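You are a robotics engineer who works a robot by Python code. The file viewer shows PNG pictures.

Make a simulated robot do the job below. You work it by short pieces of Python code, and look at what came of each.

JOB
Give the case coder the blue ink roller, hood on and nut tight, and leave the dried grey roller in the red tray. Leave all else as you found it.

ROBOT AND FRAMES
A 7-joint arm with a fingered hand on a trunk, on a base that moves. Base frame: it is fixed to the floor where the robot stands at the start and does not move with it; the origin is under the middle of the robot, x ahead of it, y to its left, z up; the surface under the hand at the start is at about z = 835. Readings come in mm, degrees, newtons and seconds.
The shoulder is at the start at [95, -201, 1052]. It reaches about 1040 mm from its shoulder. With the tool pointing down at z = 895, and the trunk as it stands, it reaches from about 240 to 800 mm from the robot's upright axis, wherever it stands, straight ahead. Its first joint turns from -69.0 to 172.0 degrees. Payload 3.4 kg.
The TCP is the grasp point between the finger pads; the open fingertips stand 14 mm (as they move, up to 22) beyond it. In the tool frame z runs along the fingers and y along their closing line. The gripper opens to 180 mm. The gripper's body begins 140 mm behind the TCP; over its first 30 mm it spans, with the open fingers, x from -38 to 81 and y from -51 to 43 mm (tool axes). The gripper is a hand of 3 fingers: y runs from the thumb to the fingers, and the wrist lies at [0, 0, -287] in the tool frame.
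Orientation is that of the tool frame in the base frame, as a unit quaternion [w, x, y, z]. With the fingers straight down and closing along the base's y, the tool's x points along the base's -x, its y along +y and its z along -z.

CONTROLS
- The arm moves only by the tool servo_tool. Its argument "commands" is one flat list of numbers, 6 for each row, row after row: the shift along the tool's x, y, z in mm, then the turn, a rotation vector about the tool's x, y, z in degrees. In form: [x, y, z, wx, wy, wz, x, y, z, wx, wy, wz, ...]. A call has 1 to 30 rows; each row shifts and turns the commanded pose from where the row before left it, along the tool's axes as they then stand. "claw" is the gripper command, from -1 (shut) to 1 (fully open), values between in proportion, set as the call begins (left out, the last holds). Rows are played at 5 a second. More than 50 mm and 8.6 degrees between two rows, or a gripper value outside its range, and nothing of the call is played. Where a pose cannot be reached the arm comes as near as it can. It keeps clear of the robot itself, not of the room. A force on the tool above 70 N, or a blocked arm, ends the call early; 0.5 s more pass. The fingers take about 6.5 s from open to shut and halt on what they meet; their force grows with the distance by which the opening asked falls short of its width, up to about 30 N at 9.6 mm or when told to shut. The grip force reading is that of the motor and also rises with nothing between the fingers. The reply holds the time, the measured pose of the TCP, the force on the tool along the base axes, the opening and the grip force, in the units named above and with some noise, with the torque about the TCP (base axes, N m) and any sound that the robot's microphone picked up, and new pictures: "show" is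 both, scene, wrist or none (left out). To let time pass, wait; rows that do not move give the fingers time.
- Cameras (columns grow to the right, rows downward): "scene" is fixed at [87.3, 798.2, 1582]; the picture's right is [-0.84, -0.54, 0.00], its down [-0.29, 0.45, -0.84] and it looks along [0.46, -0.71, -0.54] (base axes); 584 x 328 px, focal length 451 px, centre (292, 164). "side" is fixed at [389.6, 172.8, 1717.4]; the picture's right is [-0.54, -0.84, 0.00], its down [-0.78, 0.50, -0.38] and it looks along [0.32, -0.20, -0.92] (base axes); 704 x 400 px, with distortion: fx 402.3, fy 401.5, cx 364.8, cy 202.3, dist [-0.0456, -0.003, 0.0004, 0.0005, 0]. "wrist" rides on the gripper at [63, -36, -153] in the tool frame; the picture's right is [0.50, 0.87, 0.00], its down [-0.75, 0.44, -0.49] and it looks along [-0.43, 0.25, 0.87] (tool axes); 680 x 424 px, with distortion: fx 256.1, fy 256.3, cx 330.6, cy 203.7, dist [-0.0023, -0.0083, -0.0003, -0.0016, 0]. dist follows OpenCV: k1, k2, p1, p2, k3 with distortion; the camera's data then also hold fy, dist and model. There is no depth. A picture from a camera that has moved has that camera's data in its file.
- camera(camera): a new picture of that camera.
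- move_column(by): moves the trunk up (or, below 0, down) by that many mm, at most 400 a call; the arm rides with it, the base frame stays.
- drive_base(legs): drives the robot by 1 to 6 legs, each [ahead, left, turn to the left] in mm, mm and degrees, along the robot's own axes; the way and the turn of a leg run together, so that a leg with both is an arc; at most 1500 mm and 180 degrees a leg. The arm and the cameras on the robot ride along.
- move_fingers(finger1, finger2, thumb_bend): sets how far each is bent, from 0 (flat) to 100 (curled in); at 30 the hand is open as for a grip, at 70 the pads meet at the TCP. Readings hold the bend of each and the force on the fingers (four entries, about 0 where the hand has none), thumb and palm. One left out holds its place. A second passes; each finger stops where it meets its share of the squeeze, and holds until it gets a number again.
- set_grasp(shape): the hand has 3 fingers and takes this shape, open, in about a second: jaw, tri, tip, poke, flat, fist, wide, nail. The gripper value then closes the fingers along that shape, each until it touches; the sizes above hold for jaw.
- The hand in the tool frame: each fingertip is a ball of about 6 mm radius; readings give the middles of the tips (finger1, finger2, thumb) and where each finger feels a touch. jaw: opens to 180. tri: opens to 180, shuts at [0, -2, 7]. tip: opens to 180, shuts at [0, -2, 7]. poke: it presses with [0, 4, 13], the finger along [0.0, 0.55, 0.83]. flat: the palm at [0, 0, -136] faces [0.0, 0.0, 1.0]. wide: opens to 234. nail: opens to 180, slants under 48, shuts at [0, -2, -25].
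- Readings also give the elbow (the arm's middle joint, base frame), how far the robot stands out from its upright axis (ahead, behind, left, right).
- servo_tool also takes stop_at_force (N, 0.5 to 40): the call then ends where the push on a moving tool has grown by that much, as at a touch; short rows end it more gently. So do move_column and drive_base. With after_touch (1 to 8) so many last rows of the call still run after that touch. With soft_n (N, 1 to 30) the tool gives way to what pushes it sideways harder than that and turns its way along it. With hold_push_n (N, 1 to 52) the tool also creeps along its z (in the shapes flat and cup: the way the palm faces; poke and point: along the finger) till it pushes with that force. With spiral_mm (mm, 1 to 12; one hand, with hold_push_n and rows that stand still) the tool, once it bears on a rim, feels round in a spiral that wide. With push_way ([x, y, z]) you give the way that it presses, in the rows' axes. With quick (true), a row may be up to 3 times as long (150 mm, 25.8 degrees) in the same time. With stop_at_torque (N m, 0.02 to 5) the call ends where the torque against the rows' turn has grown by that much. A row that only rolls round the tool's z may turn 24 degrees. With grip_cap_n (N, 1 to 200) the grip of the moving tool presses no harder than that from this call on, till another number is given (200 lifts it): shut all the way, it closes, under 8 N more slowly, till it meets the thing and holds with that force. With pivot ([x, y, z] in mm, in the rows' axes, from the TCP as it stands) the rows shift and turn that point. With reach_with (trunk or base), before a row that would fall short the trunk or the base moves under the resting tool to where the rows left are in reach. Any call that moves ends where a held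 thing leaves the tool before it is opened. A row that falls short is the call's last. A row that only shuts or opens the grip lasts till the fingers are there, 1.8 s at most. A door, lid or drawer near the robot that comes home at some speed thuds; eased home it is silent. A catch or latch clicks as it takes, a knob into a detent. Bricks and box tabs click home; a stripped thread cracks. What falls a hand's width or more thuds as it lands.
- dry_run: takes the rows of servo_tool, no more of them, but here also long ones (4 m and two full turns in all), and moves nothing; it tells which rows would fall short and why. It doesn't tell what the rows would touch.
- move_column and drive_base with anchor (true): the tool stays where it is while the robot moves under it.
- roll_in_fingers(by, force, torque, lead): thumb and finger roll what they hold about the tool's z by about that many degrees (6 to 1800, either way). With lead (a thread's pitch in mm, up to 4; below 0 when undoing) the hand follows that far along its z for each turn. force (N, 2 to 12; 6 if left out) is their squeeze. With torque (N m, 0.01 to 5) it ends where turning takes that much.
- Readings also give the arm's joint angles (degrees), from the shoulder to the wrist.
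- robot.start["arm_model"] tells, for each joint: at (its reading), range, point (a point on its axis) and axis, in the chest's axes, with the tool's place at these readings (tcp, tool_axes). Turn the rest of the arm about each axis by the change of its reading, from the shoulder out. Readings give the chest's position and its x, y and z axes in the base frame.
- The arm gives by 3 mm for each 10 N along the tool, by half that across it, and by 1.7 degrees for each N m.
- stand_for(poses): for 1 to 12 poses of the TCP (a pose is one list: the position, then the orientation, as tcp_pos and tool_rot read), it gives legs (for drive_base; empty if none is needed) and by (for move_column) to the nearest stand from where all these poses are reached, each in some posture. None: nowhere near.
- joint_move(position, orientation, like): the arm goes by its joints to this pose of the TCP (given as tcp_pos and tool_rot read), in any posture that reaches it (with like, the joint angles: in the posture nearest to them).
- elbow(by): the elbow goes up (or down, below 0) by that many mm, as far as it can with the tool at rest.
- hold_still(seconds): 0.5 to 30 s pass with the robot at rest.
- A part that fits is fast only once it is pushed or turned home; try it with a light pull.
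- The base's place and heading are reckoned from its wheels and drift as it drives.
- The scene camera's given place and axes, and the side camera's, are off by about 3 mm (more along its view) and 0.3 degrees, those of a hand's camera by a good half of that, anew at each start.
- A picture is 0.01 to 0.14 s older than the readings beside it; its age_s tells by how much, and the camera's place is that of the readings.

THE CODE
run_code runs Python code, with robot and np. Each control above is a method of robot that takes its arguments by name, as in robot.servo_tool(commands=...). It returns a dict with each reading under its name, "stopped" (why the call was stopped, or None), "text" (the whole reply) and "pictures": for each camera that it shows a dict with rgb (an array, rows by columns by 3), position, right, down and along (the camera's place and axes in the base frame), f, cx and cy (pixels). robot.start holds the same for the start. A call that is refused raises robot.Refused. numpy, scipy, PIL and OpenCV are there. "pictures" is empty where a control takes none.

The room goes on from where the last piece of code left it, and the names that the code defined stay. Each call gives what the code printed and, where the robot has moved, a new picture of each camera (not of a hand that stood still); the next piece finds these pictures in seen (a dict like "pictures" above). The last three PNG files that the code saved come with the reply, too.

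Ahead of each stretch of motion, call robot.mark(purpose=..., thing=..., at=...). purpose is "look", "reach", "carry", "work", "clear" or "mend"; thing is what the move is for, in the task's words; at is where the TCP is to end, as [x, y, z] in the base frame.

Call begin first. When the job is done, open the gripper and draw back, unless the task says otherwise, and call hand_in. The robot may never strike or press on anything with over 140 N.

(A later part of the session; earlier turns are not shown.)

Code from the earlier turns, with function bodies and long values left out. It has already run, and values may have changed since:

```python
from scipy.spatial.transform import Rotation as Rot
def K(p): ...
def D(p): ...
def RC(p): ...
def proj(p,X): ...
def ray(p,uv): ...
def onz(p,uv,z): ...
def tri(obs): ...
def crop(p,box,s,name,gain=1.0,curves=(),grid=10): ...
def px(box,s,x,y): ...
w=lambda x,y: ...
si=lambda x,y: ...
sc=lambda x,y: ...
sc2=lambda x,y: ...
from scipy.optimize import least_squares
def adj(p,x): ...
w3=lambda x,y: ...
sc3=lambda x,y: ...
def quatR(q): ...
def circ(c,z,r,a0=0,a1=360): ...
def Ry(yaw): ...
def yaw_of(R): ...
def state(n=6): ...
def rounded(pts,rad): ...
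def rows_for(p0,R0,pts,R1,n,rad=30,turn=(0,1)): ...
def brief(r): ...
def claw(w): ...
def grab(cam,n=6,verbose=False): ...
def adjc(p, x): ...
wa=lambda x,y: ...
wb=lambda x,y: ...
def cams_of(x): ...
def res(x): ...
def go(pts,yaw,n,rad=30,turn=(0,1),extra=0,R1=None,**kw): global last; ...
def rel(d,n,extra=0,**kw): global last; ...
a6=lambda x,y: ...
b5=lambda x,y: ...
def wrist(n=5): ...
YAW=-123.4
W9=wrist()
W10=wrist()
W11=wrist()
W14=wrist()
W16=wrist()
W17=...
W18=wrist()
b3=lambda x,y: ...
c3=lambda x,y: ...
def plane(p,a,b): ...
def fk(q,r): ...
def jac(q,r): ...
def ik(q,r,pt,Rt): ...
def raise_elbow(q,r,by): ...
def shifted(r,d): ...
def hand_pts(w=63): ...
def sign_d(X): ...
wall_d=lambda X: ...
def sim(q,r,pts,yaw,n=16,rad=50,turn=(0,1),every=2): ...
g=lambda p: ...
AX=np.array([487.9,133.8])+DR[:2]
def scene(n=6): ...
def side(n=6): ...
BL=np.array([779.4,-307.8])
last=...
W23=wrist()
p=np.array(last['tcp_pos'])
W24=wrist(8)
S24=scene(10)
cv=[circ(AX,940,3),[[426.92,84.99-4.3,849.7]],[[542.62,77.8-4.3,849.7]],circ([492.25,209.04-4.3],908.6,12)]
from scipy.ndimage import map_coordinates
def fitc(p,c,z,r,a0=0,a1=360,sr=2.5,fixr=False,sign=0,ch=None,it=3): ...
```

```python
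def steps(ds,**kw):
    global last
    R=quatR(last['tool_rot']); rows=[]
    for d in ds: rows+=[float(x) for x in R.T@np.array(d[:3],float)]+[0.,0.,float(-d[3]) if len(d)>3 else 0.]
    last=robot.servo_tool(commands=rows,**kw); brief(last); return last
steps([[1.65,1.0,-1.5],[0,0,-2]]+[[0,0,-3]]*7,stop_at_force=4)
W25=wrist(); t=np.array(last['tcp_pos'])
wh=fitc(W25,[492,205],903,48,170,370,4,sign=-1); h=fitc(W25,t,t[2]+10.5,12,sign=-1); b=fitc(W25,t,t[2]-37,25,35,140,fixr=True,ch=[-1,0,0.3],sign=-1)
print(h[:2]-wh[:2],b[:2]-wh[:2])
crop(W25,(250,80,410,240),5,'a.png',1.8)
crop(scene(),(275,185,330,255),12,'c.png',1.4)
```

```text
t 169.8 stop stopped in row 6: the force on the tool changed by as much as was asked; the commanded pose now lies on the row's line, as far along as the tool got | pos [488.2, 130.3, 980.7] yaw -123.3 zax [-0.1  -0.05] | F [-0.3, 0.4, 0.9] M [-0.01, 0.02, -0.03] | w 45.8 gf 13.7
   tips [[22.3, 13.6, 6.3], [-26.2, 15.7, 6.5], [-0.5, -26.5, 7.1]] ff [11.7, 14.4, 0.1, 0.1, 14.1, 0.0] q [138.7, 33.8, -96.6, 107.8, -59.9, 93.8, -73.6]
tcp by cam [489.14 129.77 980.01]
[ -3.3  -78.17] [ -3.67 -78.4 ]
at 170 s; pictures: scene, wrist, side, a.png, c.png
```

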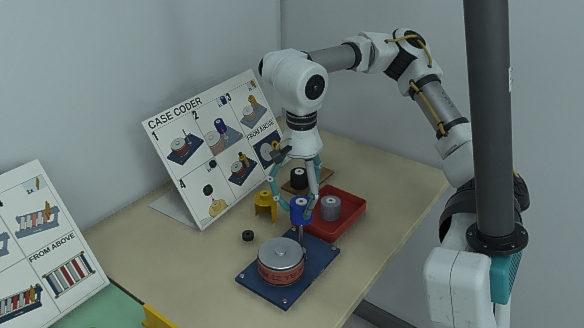

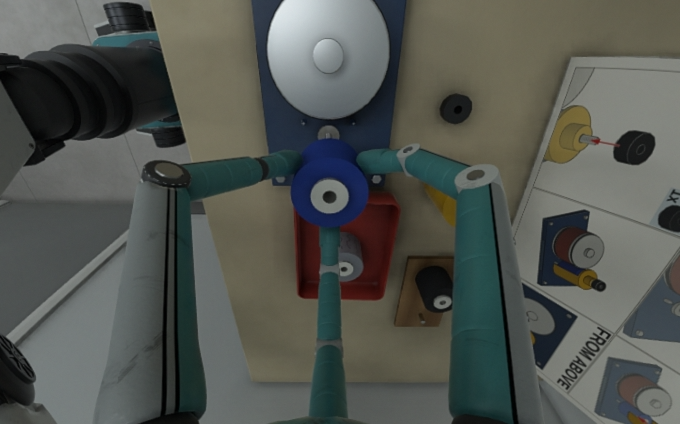

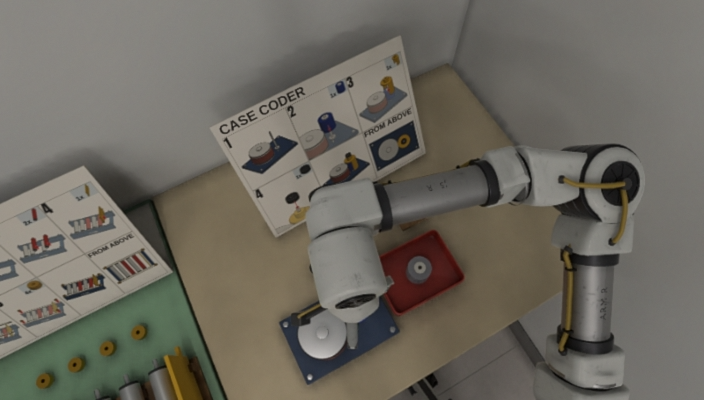

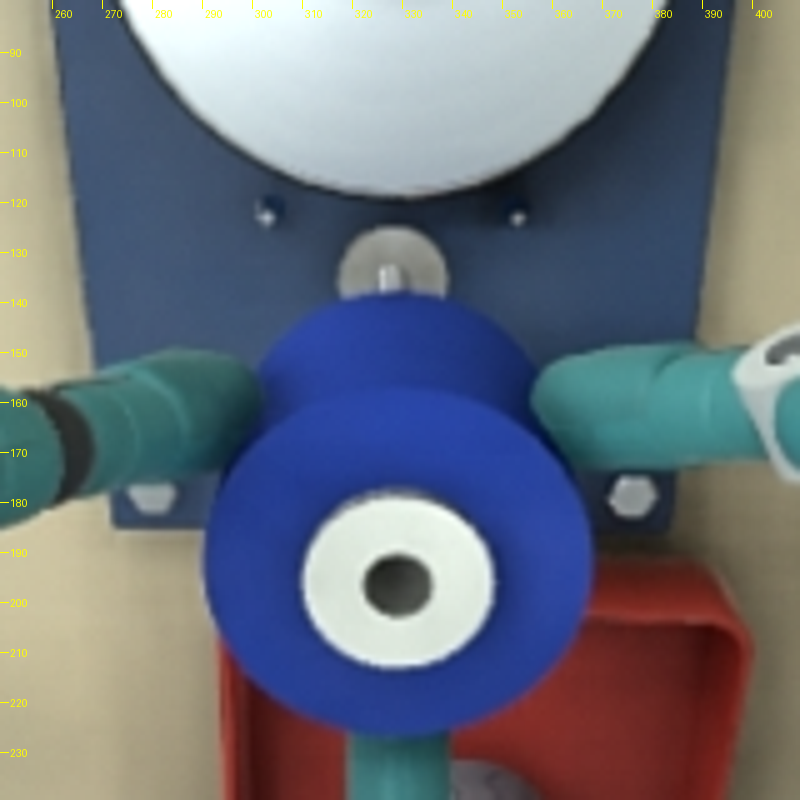

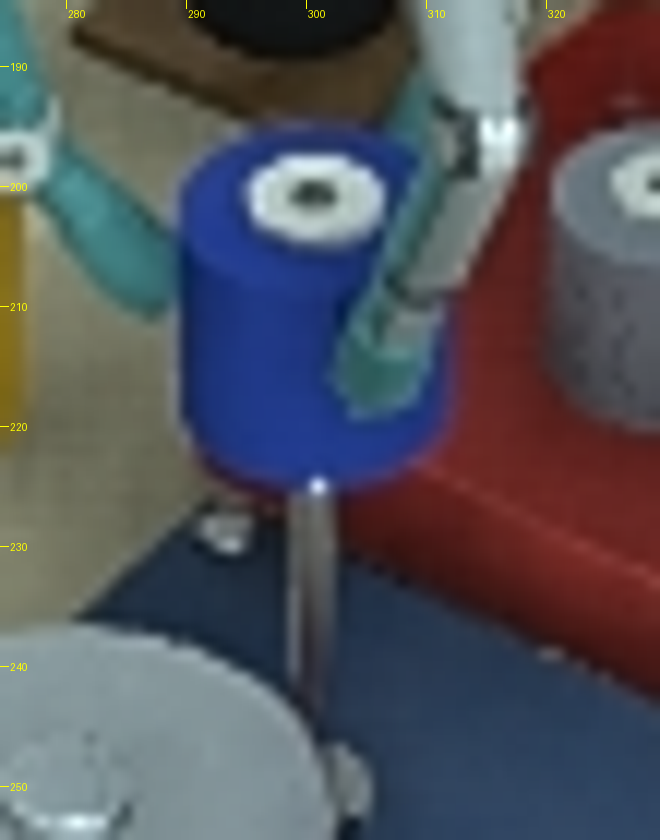

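```python
def offs(Wp):
    t=np.array(Wp['L']['tcp_pos'])
    wh=fitc(Wp,[492,205],903,48,170,370,4,sign=-1); h=fitc(Wp,t,t[2]+10.5,12,sign=-1); b=fitc(Wp,t,t[2]-37,25,35,140,fixr=True,ch=[-1,0,0.3],sign=-1)
    col=fitc(Wp,AX,850.5,12.2,-10,190,fixr=True,sign=-1,ch=[1,0,0])
    print('top rel wheel',h[:2]-wh[:2],h[2],'bottom rel wheel',b[:2]-wh[:2],'collar-bottom',col[:2]-b[:2],col[3])
offs(W25)
steps([[-1.2,1.3,0.3],[0,0,0]]+[[0,0,-2.5]]*6,stop_at_force=5)
W26=wrist(); offs(W26)
crop(W26,(250,80,410,240),5,'a.png',1.8)
```

```text
top rel wheel [ -3.3  -78.17] 12.173354488902065 bottom rel wheel [ -3.67 -78.4 ] collar-bottom [-1.44  1.88] 0.14789302442049015
t 172.0 stop None | pos [488.7, 131.3, 966.1] yaw -123.3 zax [-0.05 -0.16] | F [0.0, 0.8, -0.6] M [0.04, 0.02, 0.01] | w 45.8 gf 14.2
   tips [[22.3, 13.6, 6.3], [-26.2, 15.7, 6.5], [-0.5, -26.5, 7.1]] ff [11.7, 14.4, 0.0, 0.1, 13.9, 0.0] q [137.6, 33.9, -96.9, 109.2, -61.2, 92.6, -72.6]
tcp by cam [487.99 130.1  965.14]
top rel wheel [ -4.69 -77.05] 12.181898822931775 bottom rel wheel [ -4.97 -77.52] collar-bottom [-0.15  1.17] 0.20078213490976812
at 172 s; pictures: scene, wrist, side, a.png
```

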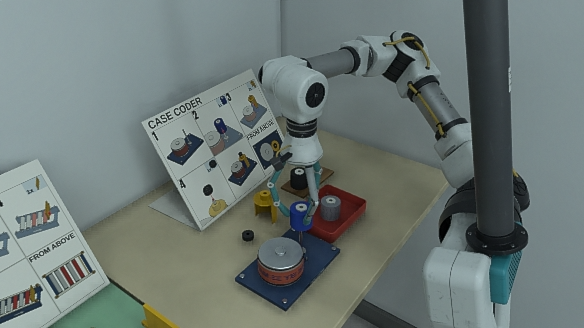

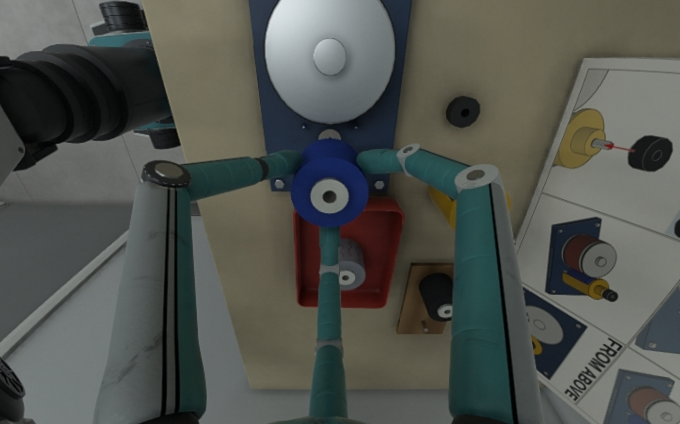

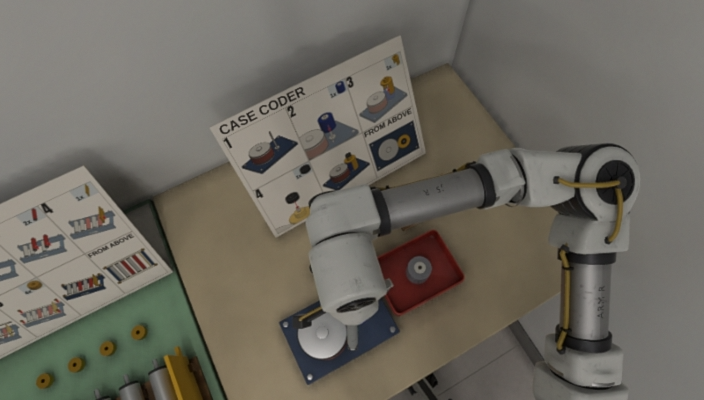

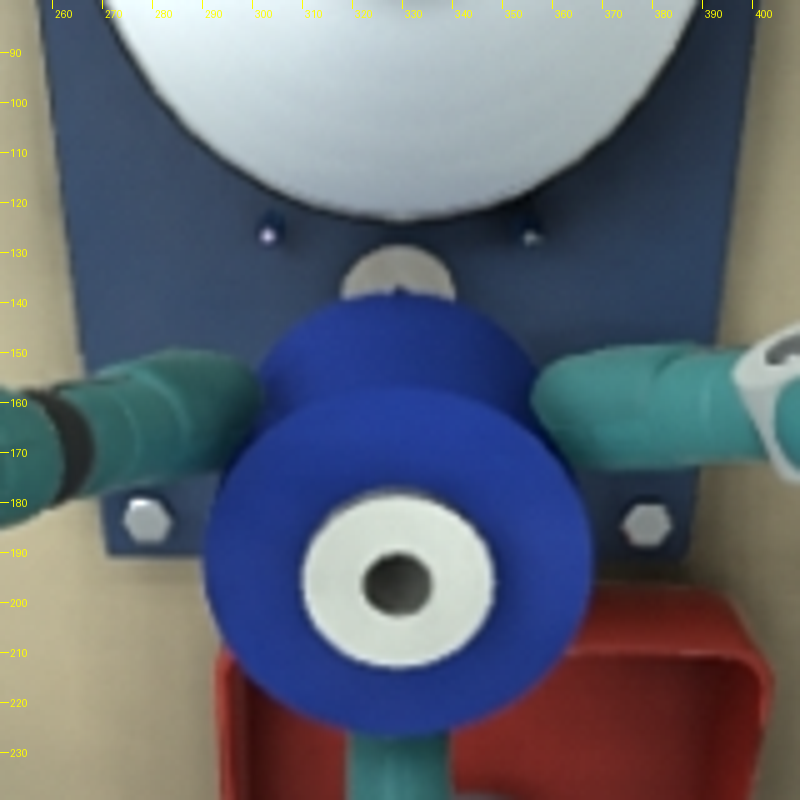

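```python
steps([[0,0,-5]]*14+[[0,0,-2]]*6,stop_at_force=7)
W27=wrist()
crop(W27,(260,110,400,260),6,'a.png',1.8)
crop(scene(),(265,185,345,275),10,'c.png',1.4,[circ(AX,898,24.5),circ(AX,900,11.5)])
```

```text
t 176.6 stop stopped in row 20: the force on the tool changed by as much as was asked; the commanded pose now lies on the row's line, as far along as the tool got | pos [486.6, 130.5, 888.9] yaw -123.3 zax [-0.05 -0.16] | F [-0.1, 0.5, 3.0] M [0.03, -0.03, -0.01] | w 45.9 gf 13.8
   tips [[22.3, 13.6, 6.3], [-26.8, 15.9, 7.0], [-0.4, -27.3, 6.1]] ff [11.5, 14.8, 0.0, 0.1, 14.4, 0.0] q [131.8, 34.5, -100.6, 114.3, -68.3, 86.1, -69.8]
tcp by cam [487.88 130.4  888.34]
at 177 s; pictures: scene, wrist, side, a.png, c.png
```

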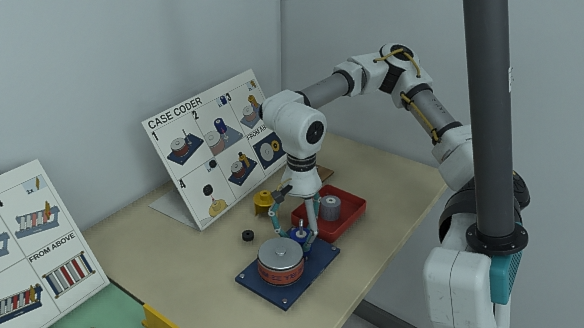

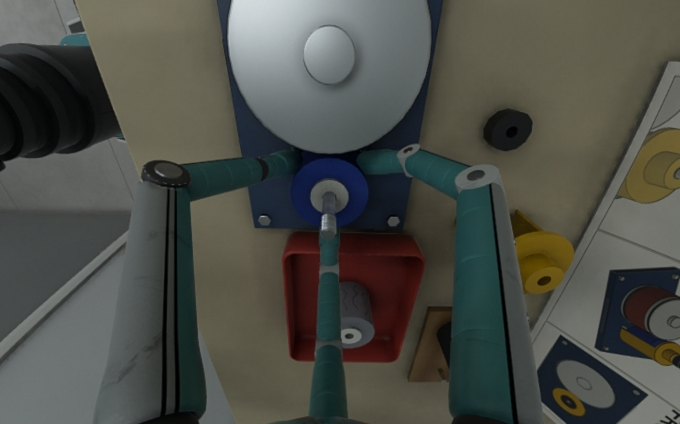

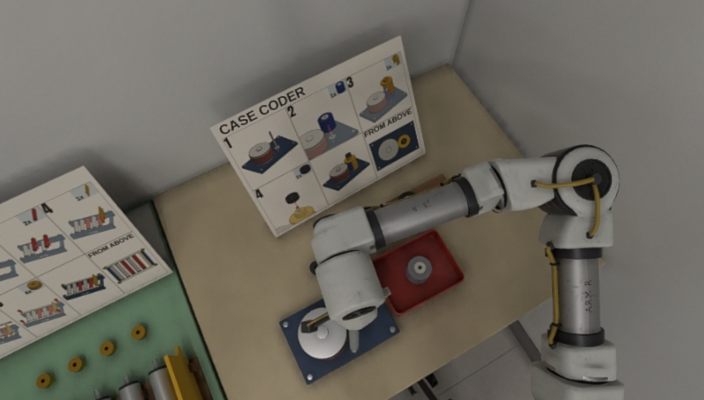

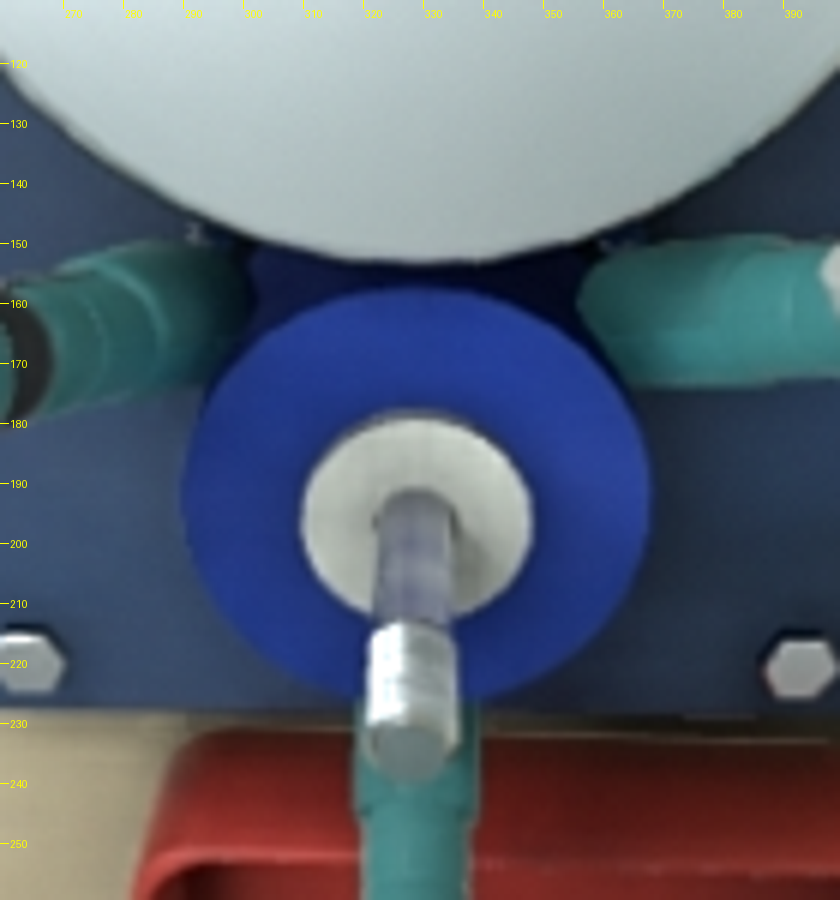

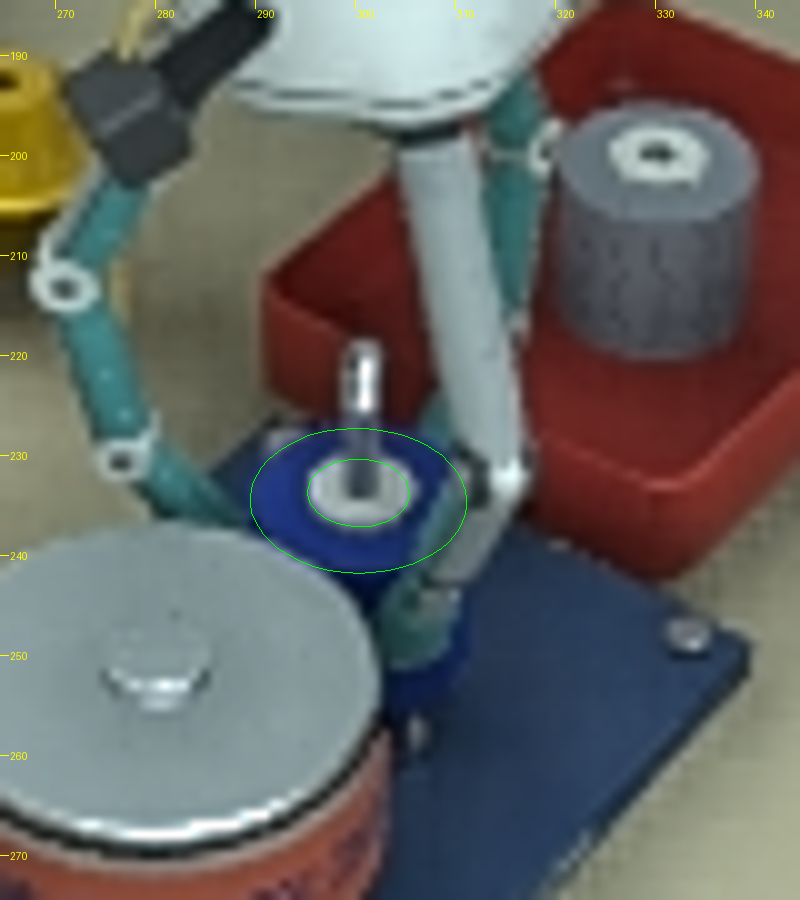

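```python
robot.mark(purpose='clear',thing='blue ink roller',at=[487,130,960])
last=robot.servo_tool(commands=[0.]*6,claw=claw(60)); brief(last)
p=np.array(last['tcp_pos'])
go([[p[0],p[1],930]],YAW,3)
robot.mark(purpose='reach',thing='hood',at=[636,61,916])
HP=np.array([635.8,61.5])
go([[p[0],p[1],985],[*HP,985],[*HP,936]],YAW,13,rad=[35,45],claw=claw(36))
W28=wrist(); S28=scene()
h=fitc(W28,HP,913.5,4.5,sign=1); d=fitc(W28,HP,900,30,20,160,sign=-1,ch=[1,0,-1]); print(h,d)
t=np.array(W14['L']['tcp_pos']); print(t,fitc(W14,t,913.5,4.5,sign=1),fitc(W14,t,900,30,40,140,sign=-1,ch=[1,0,-1]))
crop(W28,(270,100,390,230),6,'a.png',1.8)
crop(S28,(225,165,345,275),9,'c.png',1.4,[circ(AX,898,24.5),circ(AX,900,11.5)])
```

```text
t 177.8 stop None | pos [486.5, 130.5, 887.8] yaw -123.3 zax [-0.05 -0.16] | F [-0.4, -0.9, -0.8] M [-0.01, 0.0, 0.0] | w 61.4 gf 0.0
   tips [[30.9, 18.0, 6.4], [-32.1, 18.9, 7.4], [0.3, -35.9, 7.1]] ff [0.0, 0.0, 0.1, 0.1, 0.0, 0.0] q [131.7, 34.4, -100.6, 114.4, -68.3, 86.1, -69.8]
t 179.2 stop None | pos [487.3, 130.9, 930.2] yaw -123.3 zax [-0.05 -0.16] | F [0.4, -0.2, 1.4] M [0.0, -0.03, -0.01] | w 60.9 gf 0.0
   tips [[30.9, 18.0, 6.4], [-31.5, 19.1, 6.8], [0.3, -35.9, 7.1]] ff [0.0, 0.0, 0.0, 0.0, 0.1, 0.0] q [134.3, 34.3, -97.5, 111.7, -64.5, 90.2, -71.0]
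t 182.5 stop None | pos [634.7, 60.7, 936.2] yaw -123.3 zax [-0.05 -0.16] | F [0.4, -1.0, 0.5] M [0.0, 0.03, -0.01] | w 34.9 gf 0.0
   tips [[20.8, 11.6, 6.0], [-21.4, 11.9, 6.7], [0.2, -24.3, 6.7]] ff [0.0, 0.0, 0.1, 0.0, 0.1, 0.0] q [129.6, 36.4, -99.9, 88.3, -70.8, 96.0, -95.8]
tcp by cam [635.29  60.3  935.44]
[634.21  61.93   4.44   0.1 ] [634.19  63.2   29.6    0.21]
[635.6  64.6 915.9] [636.4   66.32   4.56   0.08] [636.04  67.89  29.57   0.36]
at 182 s; pictures: scene, wrist, side, a.png, c.png
```

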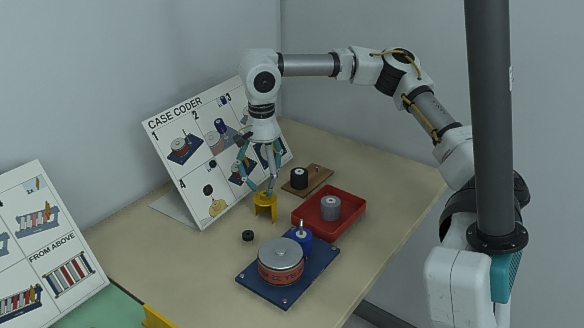

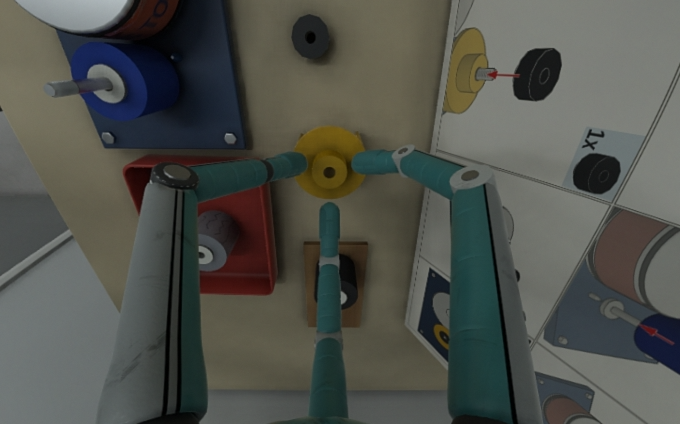

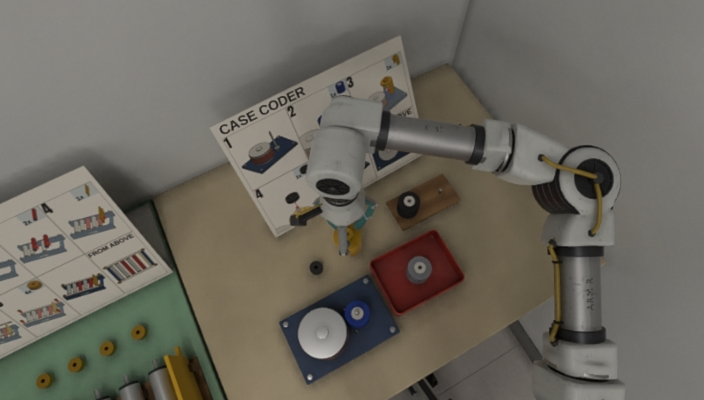

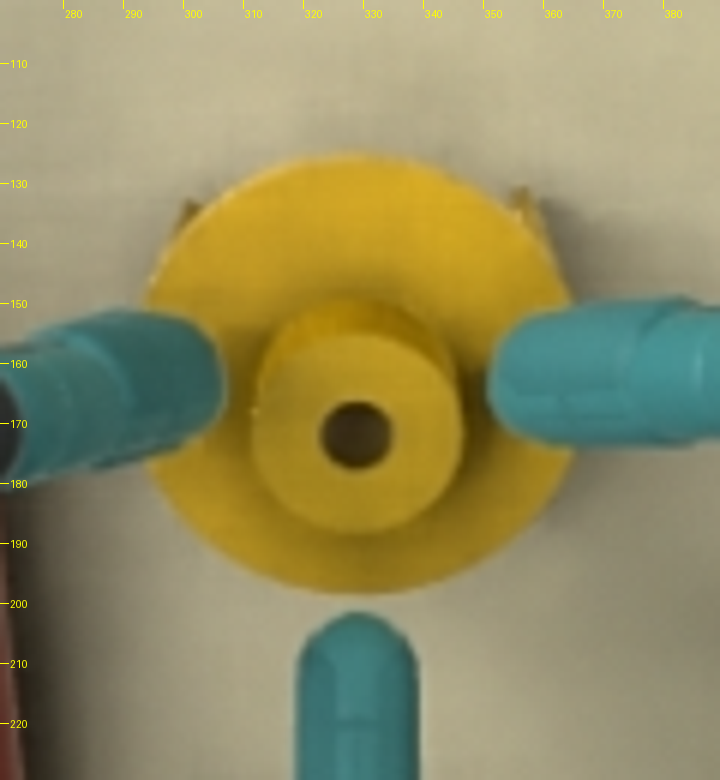

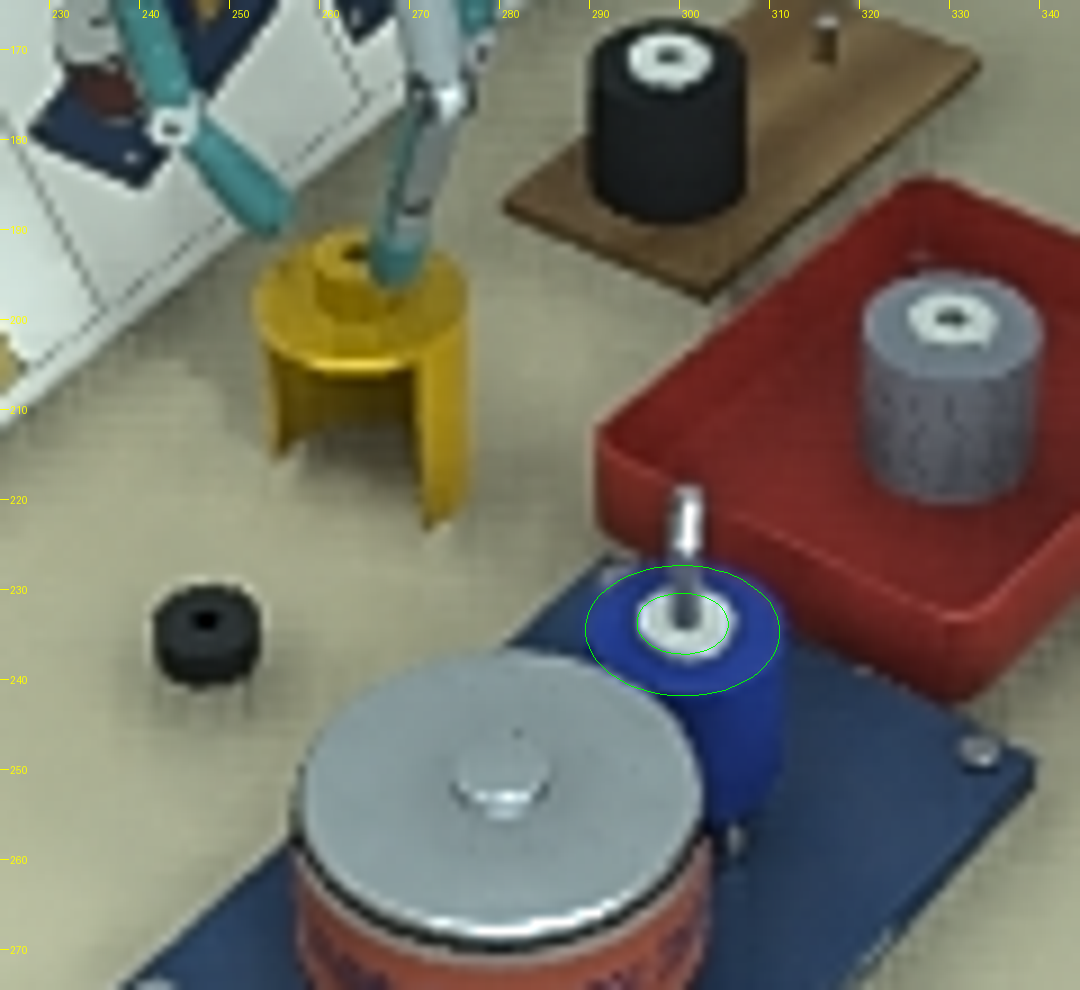

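```python
go([[634.5,62.8,916.3]],YAW,4)
last=robot.servo_tool(commands=[0.]*6,claw=-1,grip_cap_n=14); brief(last); print(last.get('mean force'),last.get('touch'))
W29=wrist(); t=np.array(last['tcp_pos'])
print(fitc(W29,t,913.5,4.5,sign=1),fitc(W29,t,900,30,40,140,sign=-1,ch=[1,0,-1]))
crop(W29,(270,100,390,230),6,'a.png',1.8)
```

```text
t 183.6 stop None | pos [634.6, 63.6, 916.8] yaw -123.7 zax [ 0.16 -0.05] | F [0.1, 0.0, -1.6] M [-0.01, 0.0, 0.01] | w 34.9 gf 0.0
   tips [[20.8, 11.6, 6.0], [-21.4, 11.9, 6.7], [0.2, -24.3, 6.7]] ff [0.0, 0.0, 0.0, 0.0, 0.1, 0.1] q [129.8, 36.8, -101.8, 89.9, -71.0, 93.2, -94.8]
t 185.1 stop None | pos [634.5, 63.7, 916.5] yaw -123.5 zax [ 0.16 -0.05] | F [0.3, -0.2, 0.3] M [0.01, 0.03, -0.01] | w 21.4 gf 10.3
   tips [[14.4, 9.2, 7.2], [-13.2, 7.3, 6.9], [0.0, -13.7, 6.4]] ff [11.6, 9.8, 0.0, 0.0, 11.0, 0.0] q [129.8, 36.7, -101.8, 89.9, -71.0, 93.3, -94.9]
[-0.2, 0.09, 0.18] [[11.6, 6.8, 6.9], [-9.3, 7.7, 7.4], [1.3, -11.1, 5.6]]
tcp by cam [635.1   63.4  915.29]
[636.13  64.31   4.55   0.1 ] [635.56  64.31  31.36   0.44]
at 185 s; pictures: scene, wrist, side, a.png
```

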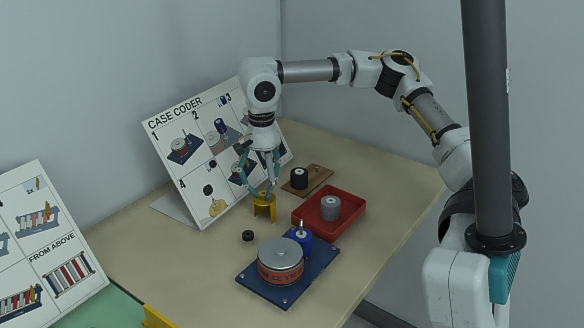

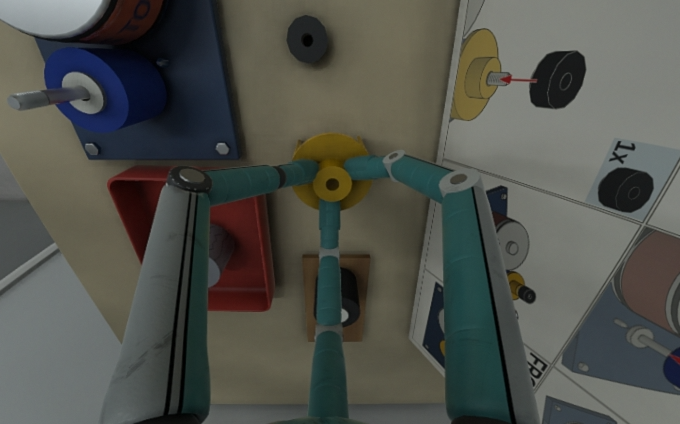

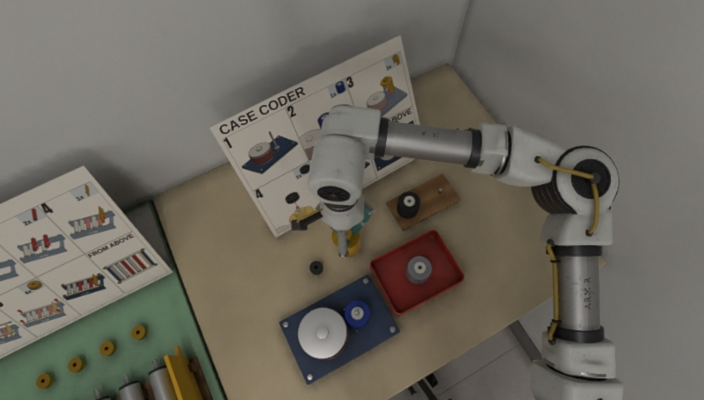

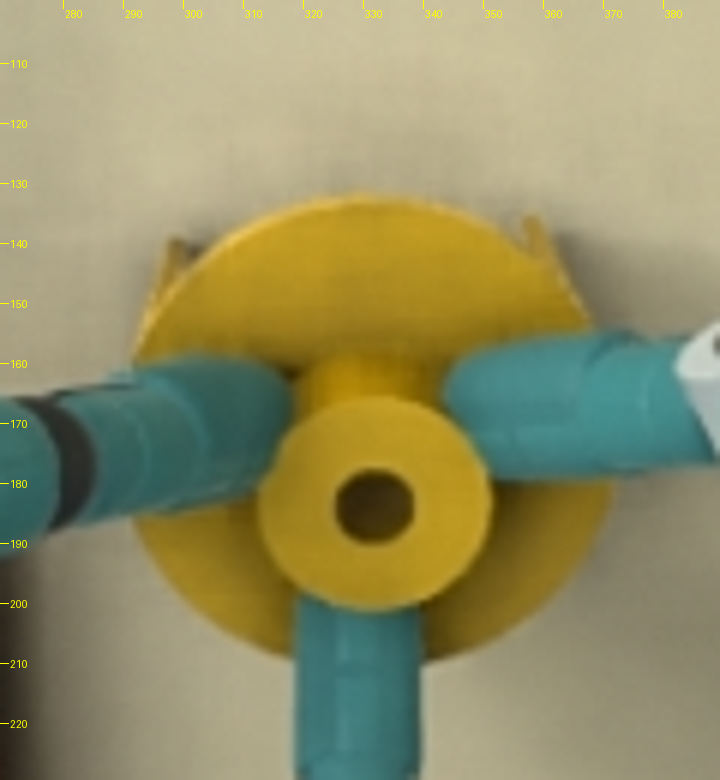

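```python
crop(W29,(290,125,370,155),14,'a.png',1.8,grid=5)
crop(W28,(290,120,370,150),14,'b.png',1.8,grid=5)
crop(W9,(290,122,370,152),14,'c.png',2.5,grid=5)
e6=lambda x,y:px((270,100),6,x,y)
for nm,Wp,l,r_,zb in[('W28',W28,e6(190,203),e6(520,188),835),('W14',W14,e6(187,233),e6(542,217),835),('W29',W29,e6(176,239),e6(532,217),835),('W11',W11,e6(168,237),e6(520,207),887)]:
    A=onz(Wp,l,zb);B=onz(Wp,r_,zb); h=fitc(Wp,Wp['L']['tcp_pos'],zb+78.5,4.5,sign=1)
    print(nm,A,B,'mid-hole',(A+B)[:2]/2-h[:2],'ang',np.degrees(np.arctan2(*(B-A)[1::-1])),np.linalg.norm(B-A))
f5=lambda x,y:px((250,80),5,x,y)
A=onz(W26,f5(268,233),852);B=onz(W26,f5(533,233),852); print('pins',A,B,np.degrees(np.arctan2(*(B-A)[1::-1])))
A=onz(W25,f5(268,211),850);B=onz(W25,f5(517,211),850); print('pins',A,B,np.degrees(np.arctan2(*(B-A)[1::-1])))
```

```text
W28 [606.82  72.26 835.  ] [661.32  71.7  835.  ] mid-hole [-0.14 10.05] ang -0.5833904854121592 54.49392310298138
W14 [609.41  76.83 835.  ] [663.88  76.26 835.  ] mid-hole [ 0.25 10.23] ang -0.5953746485480367 54.47522404293782
W29 [606.71  75.02 835.  ] [661.59  75.08 835.  ] mid-hole [-1.98 10.74] ang 0.06496982737666013 54.87318986480284
W11 [458.99 144.92 887.  ] [513.15 146.52 887.  ] mid-hole [-3.73 12.14] ang 1.6879681688148387 54.17747949066547
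pins [461.99 146.93 852.  ] [516.39 143.93 852.  ] -3.1598126831485045
pins [459.92 147.16 850.  ] [513.75 144.2  850.  ] -3.145535022471747
at 185 s; pictures: a.png, b.png, c.png
```

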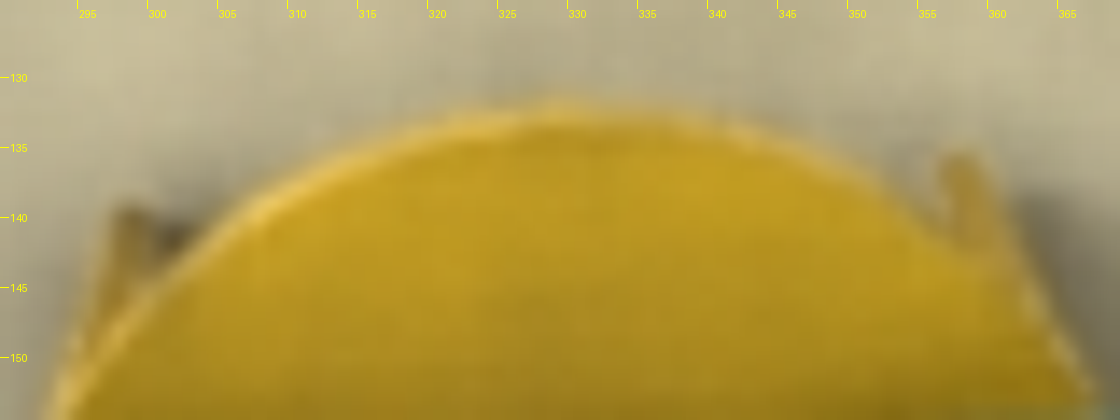

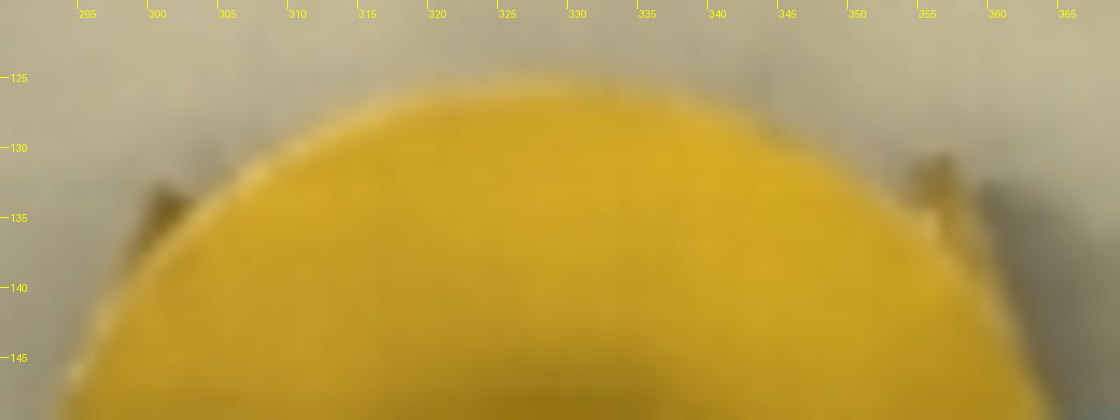

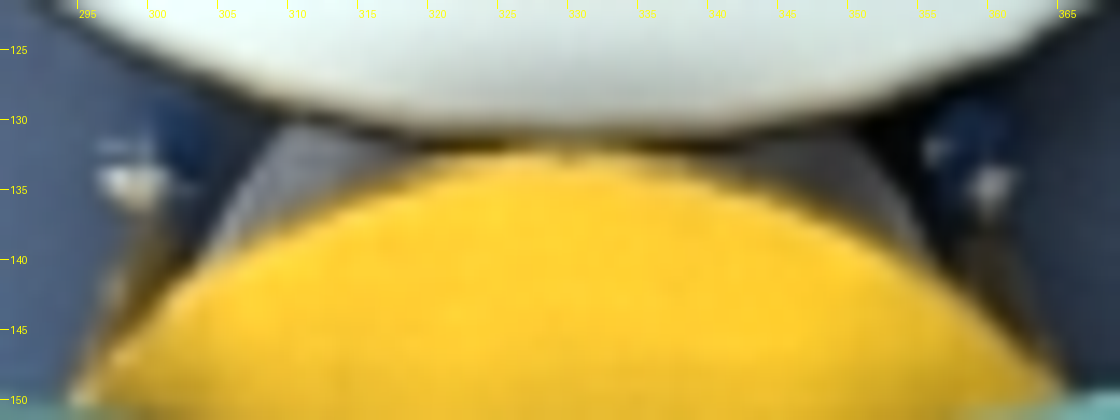

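```python
robot.mark(purpose='carry',thing='hood',at=[486,129,928])
def corr(db,dyaw,L=78.): return (Rot.from_euler('z',dyaw,degrees=True)*Rot.from_rotvec([db[1]/L,-db[0]/L,0])).as_matrix()
Rh=corr((2.4,-0.9),-4)@quatR(last['tool_rot'])
p=np.array(last['tcp_pos']); T=np.array([485.7,128.8])
go([[p[0],p[1],1055],[*T,1055],[*T,992]],None,17,rad=[75,25],R1=Rh,turn=(0.15,0.8),extra=1)
W30=wrist(8); S30=scene(10)
crop(W30,(280,105,380,215),10,'a.png',1.8,grid=5)
crop(S30,(275,185,330,255),14,'c.png',1.4)
```

```text
t 189.1 stop None | pos [486.7, 128.2, 993.7] yaw -127.8 zax [ 1.99 -0.68] | F [0.9, -0.3, -0.2] M [-0.01, 0.02, 0.0] | w 21.0 gf 10.0
   tips [[14.4, 9.2, 7.2], [-13.2, 7.3, 6.9], [-0.1, -14.4, 5.7]] ff [10.1, 8.3, 0.0, 0.0, 8.6, 0.0] q [140.6, 33.7, -95.9, 108.2, -59.9, 94.5, -68.3]
tcp by cam [487.36 128.84 992.46]
at 189 s; pictures: scene, wrist, side, a.png, c.png
```

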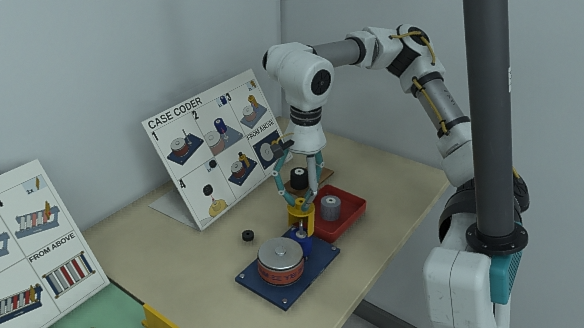

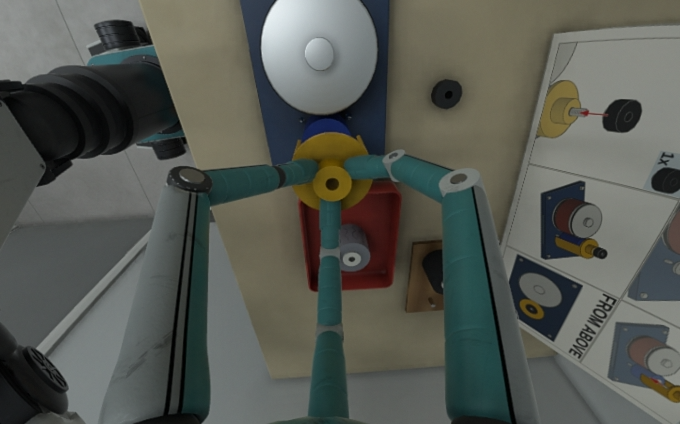

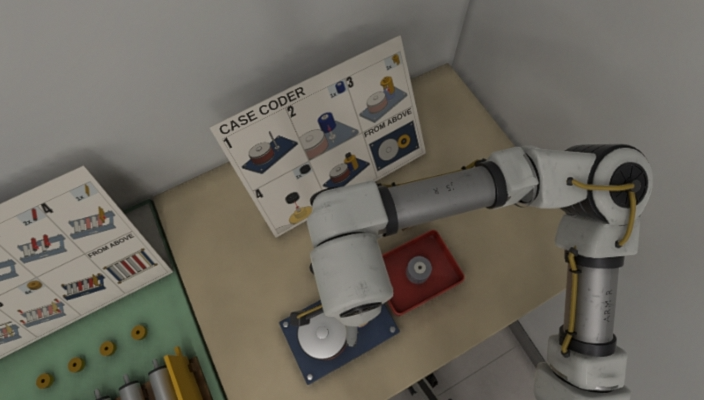

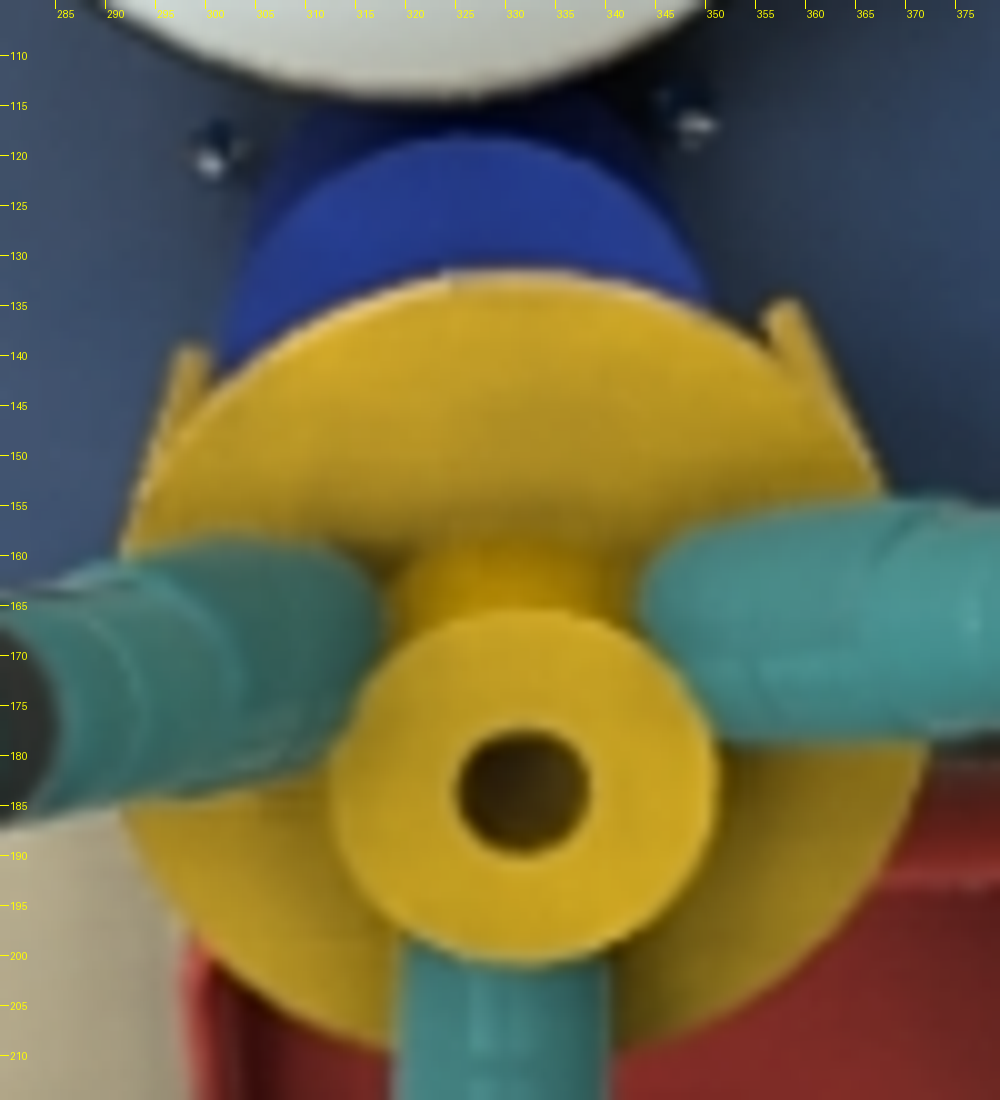

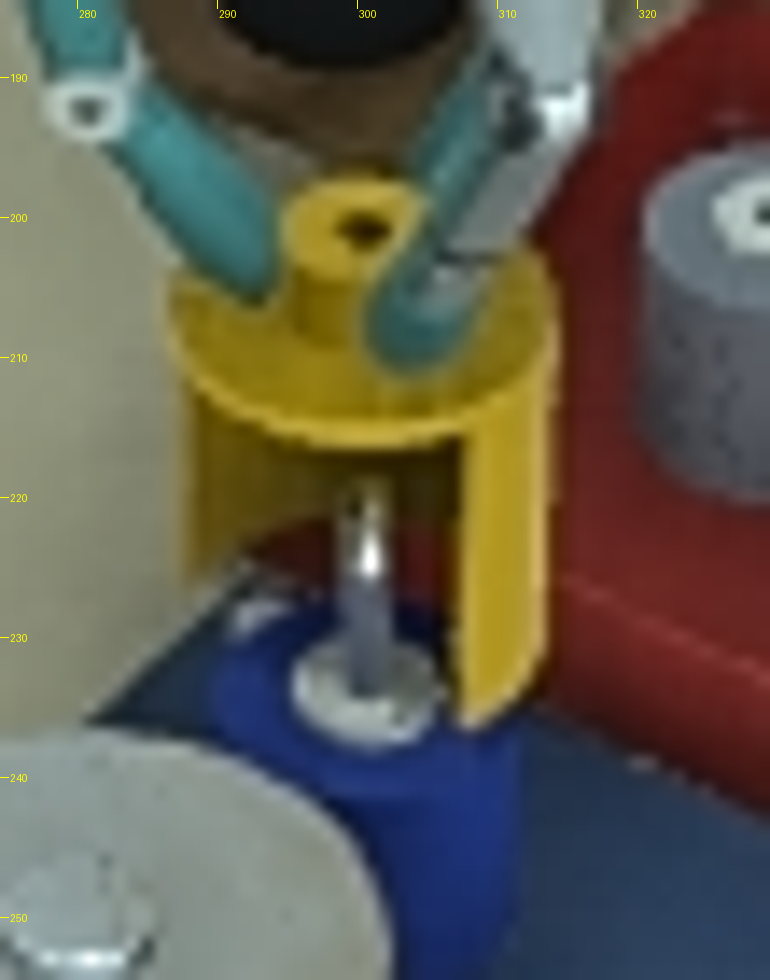

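```python
g10=lambda x,y:px((280,105),10,x,y)
def hood_off(Wp,zt,ends=None,d=-4.3):
    t=np.array(Wp['L']['tcp_pos'])
    wh=fitc(Wp,[492,210+d],903,48,170,370,4,sign=-1); axx=wh[:2]+[-4.8,-76.9]
    h=fitc(Wp,t[:2]+[1,.5],zt,4.5,sign=1); bo=fitc(Wp,t[:2]+[1,.5],zt,13,0,360,sign=-1,ch=[1,0,-1]); dd=fitc(Wp,t,zt-16.5,30,40,140,fixr=True,sign=-1,ch=[1,0,-1])
    print('axis',axx,'hole-axis',h[:2]-axx,h[2:],'boss-axis',bo[:2]-axx,bo[2:],'disc-axis',dd[:2]-axx)
    if ends:
        A=onz(Wp,ends[0],zt-78.5);B=onz(Wp,ends[1],zt-78.5); ang=np.arctan2(*(B-A)[1::-1])
        print('  bottom-axis',(A+B)[:2]/2-10.1*np.array([-np.sin(ang),np.cos(ang)])-axx,'ang',np.degrees(ang))
hood_off(W9,925.8,d=0); hood_off(W10,925.8,d=0)
hood_off(W30,last['tcp_pos'][2]-3,(g10(192,349),g10(785,303)))
print('roller',fitc(W30,AX,898,25,20,160,fixr=True,sign=-1,ch=[0,0,1]))
print('roller W27',fitc(W27,AX,898,25,20,160,fixr=True,sign=-1,ch=[0,0,1]),fitc(W27,[492,205],903,48,170,370,4,sign=-1)[:2]+[-4.8,-76.9])
```

```text
axis [487.74 134.15] hole-axis [1.69 1.2 ] [3.   0.59] boss-axis [-0.16  0.5 ] [13.37  0.58] disc-axis [-0.2   0.31]
axis [487.56 133.52] hole-axis [1.96 0.09] [3.47 0.71] boss-axis [ 0.72 -0.24] [13.34  0.47] disc-axis [ 0.2  -0.18]
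axis [487.27 128.64] hole-axis [1.18 0.22] [4.56 0.08] boss-axis [1.2  0.54] [13.32  0.45] disc-axis [0.94 0.99]
  bottom-axis [1.87 0.34] ang -3.7957775253660895
roller [487.07 128.54  25.     0.14]
roller W27 [486.21 129.18  25.     0.14] [486.17 128.93]
at 189 s; pictures: none, as the robot has not moved
```

```python
steps([[-1.2,-0.4,-4]]+[[0,0,-5]]*5,stop_at_force=4)
W31=wrist(8); hood_off(W31,last['tcp_pos'][2]-3)
crop(W31,(280,105,380,215),8,'a.png',1.8,grid=5)
```

```text
t 190.8 stop None | pos [485.1, 127.8, 962.4] yaw -127.8 zax [ 1.99 -0.68] | F [-0.9, 0.4, -0.2] M [-0.01, -0.02, 0.02] | w 20.5 gf 10.3
   tips [[14.4, 9.2, 7.2], [-13.2, 7.3, 6.9], [-0.1, -15.2, 6.4]] ff [10.1, 8.7, 0.0, 0.1, 8.1, 0.0] q [138.2, 34.3, -96.7, 111.1, -62.4, 92.1, -66.7]
tcp by cam [484.96 127.93 961.96]
axis [487.49 129.09] hole-axis [-0.9  -0.65] [4.58 0.1 ] boss-axis [-0.8  -0.39] [13.3   0.41] disc-axis [-0.9   0.06]
at 191 s; pictures: scene, wrist, side, a.png
```

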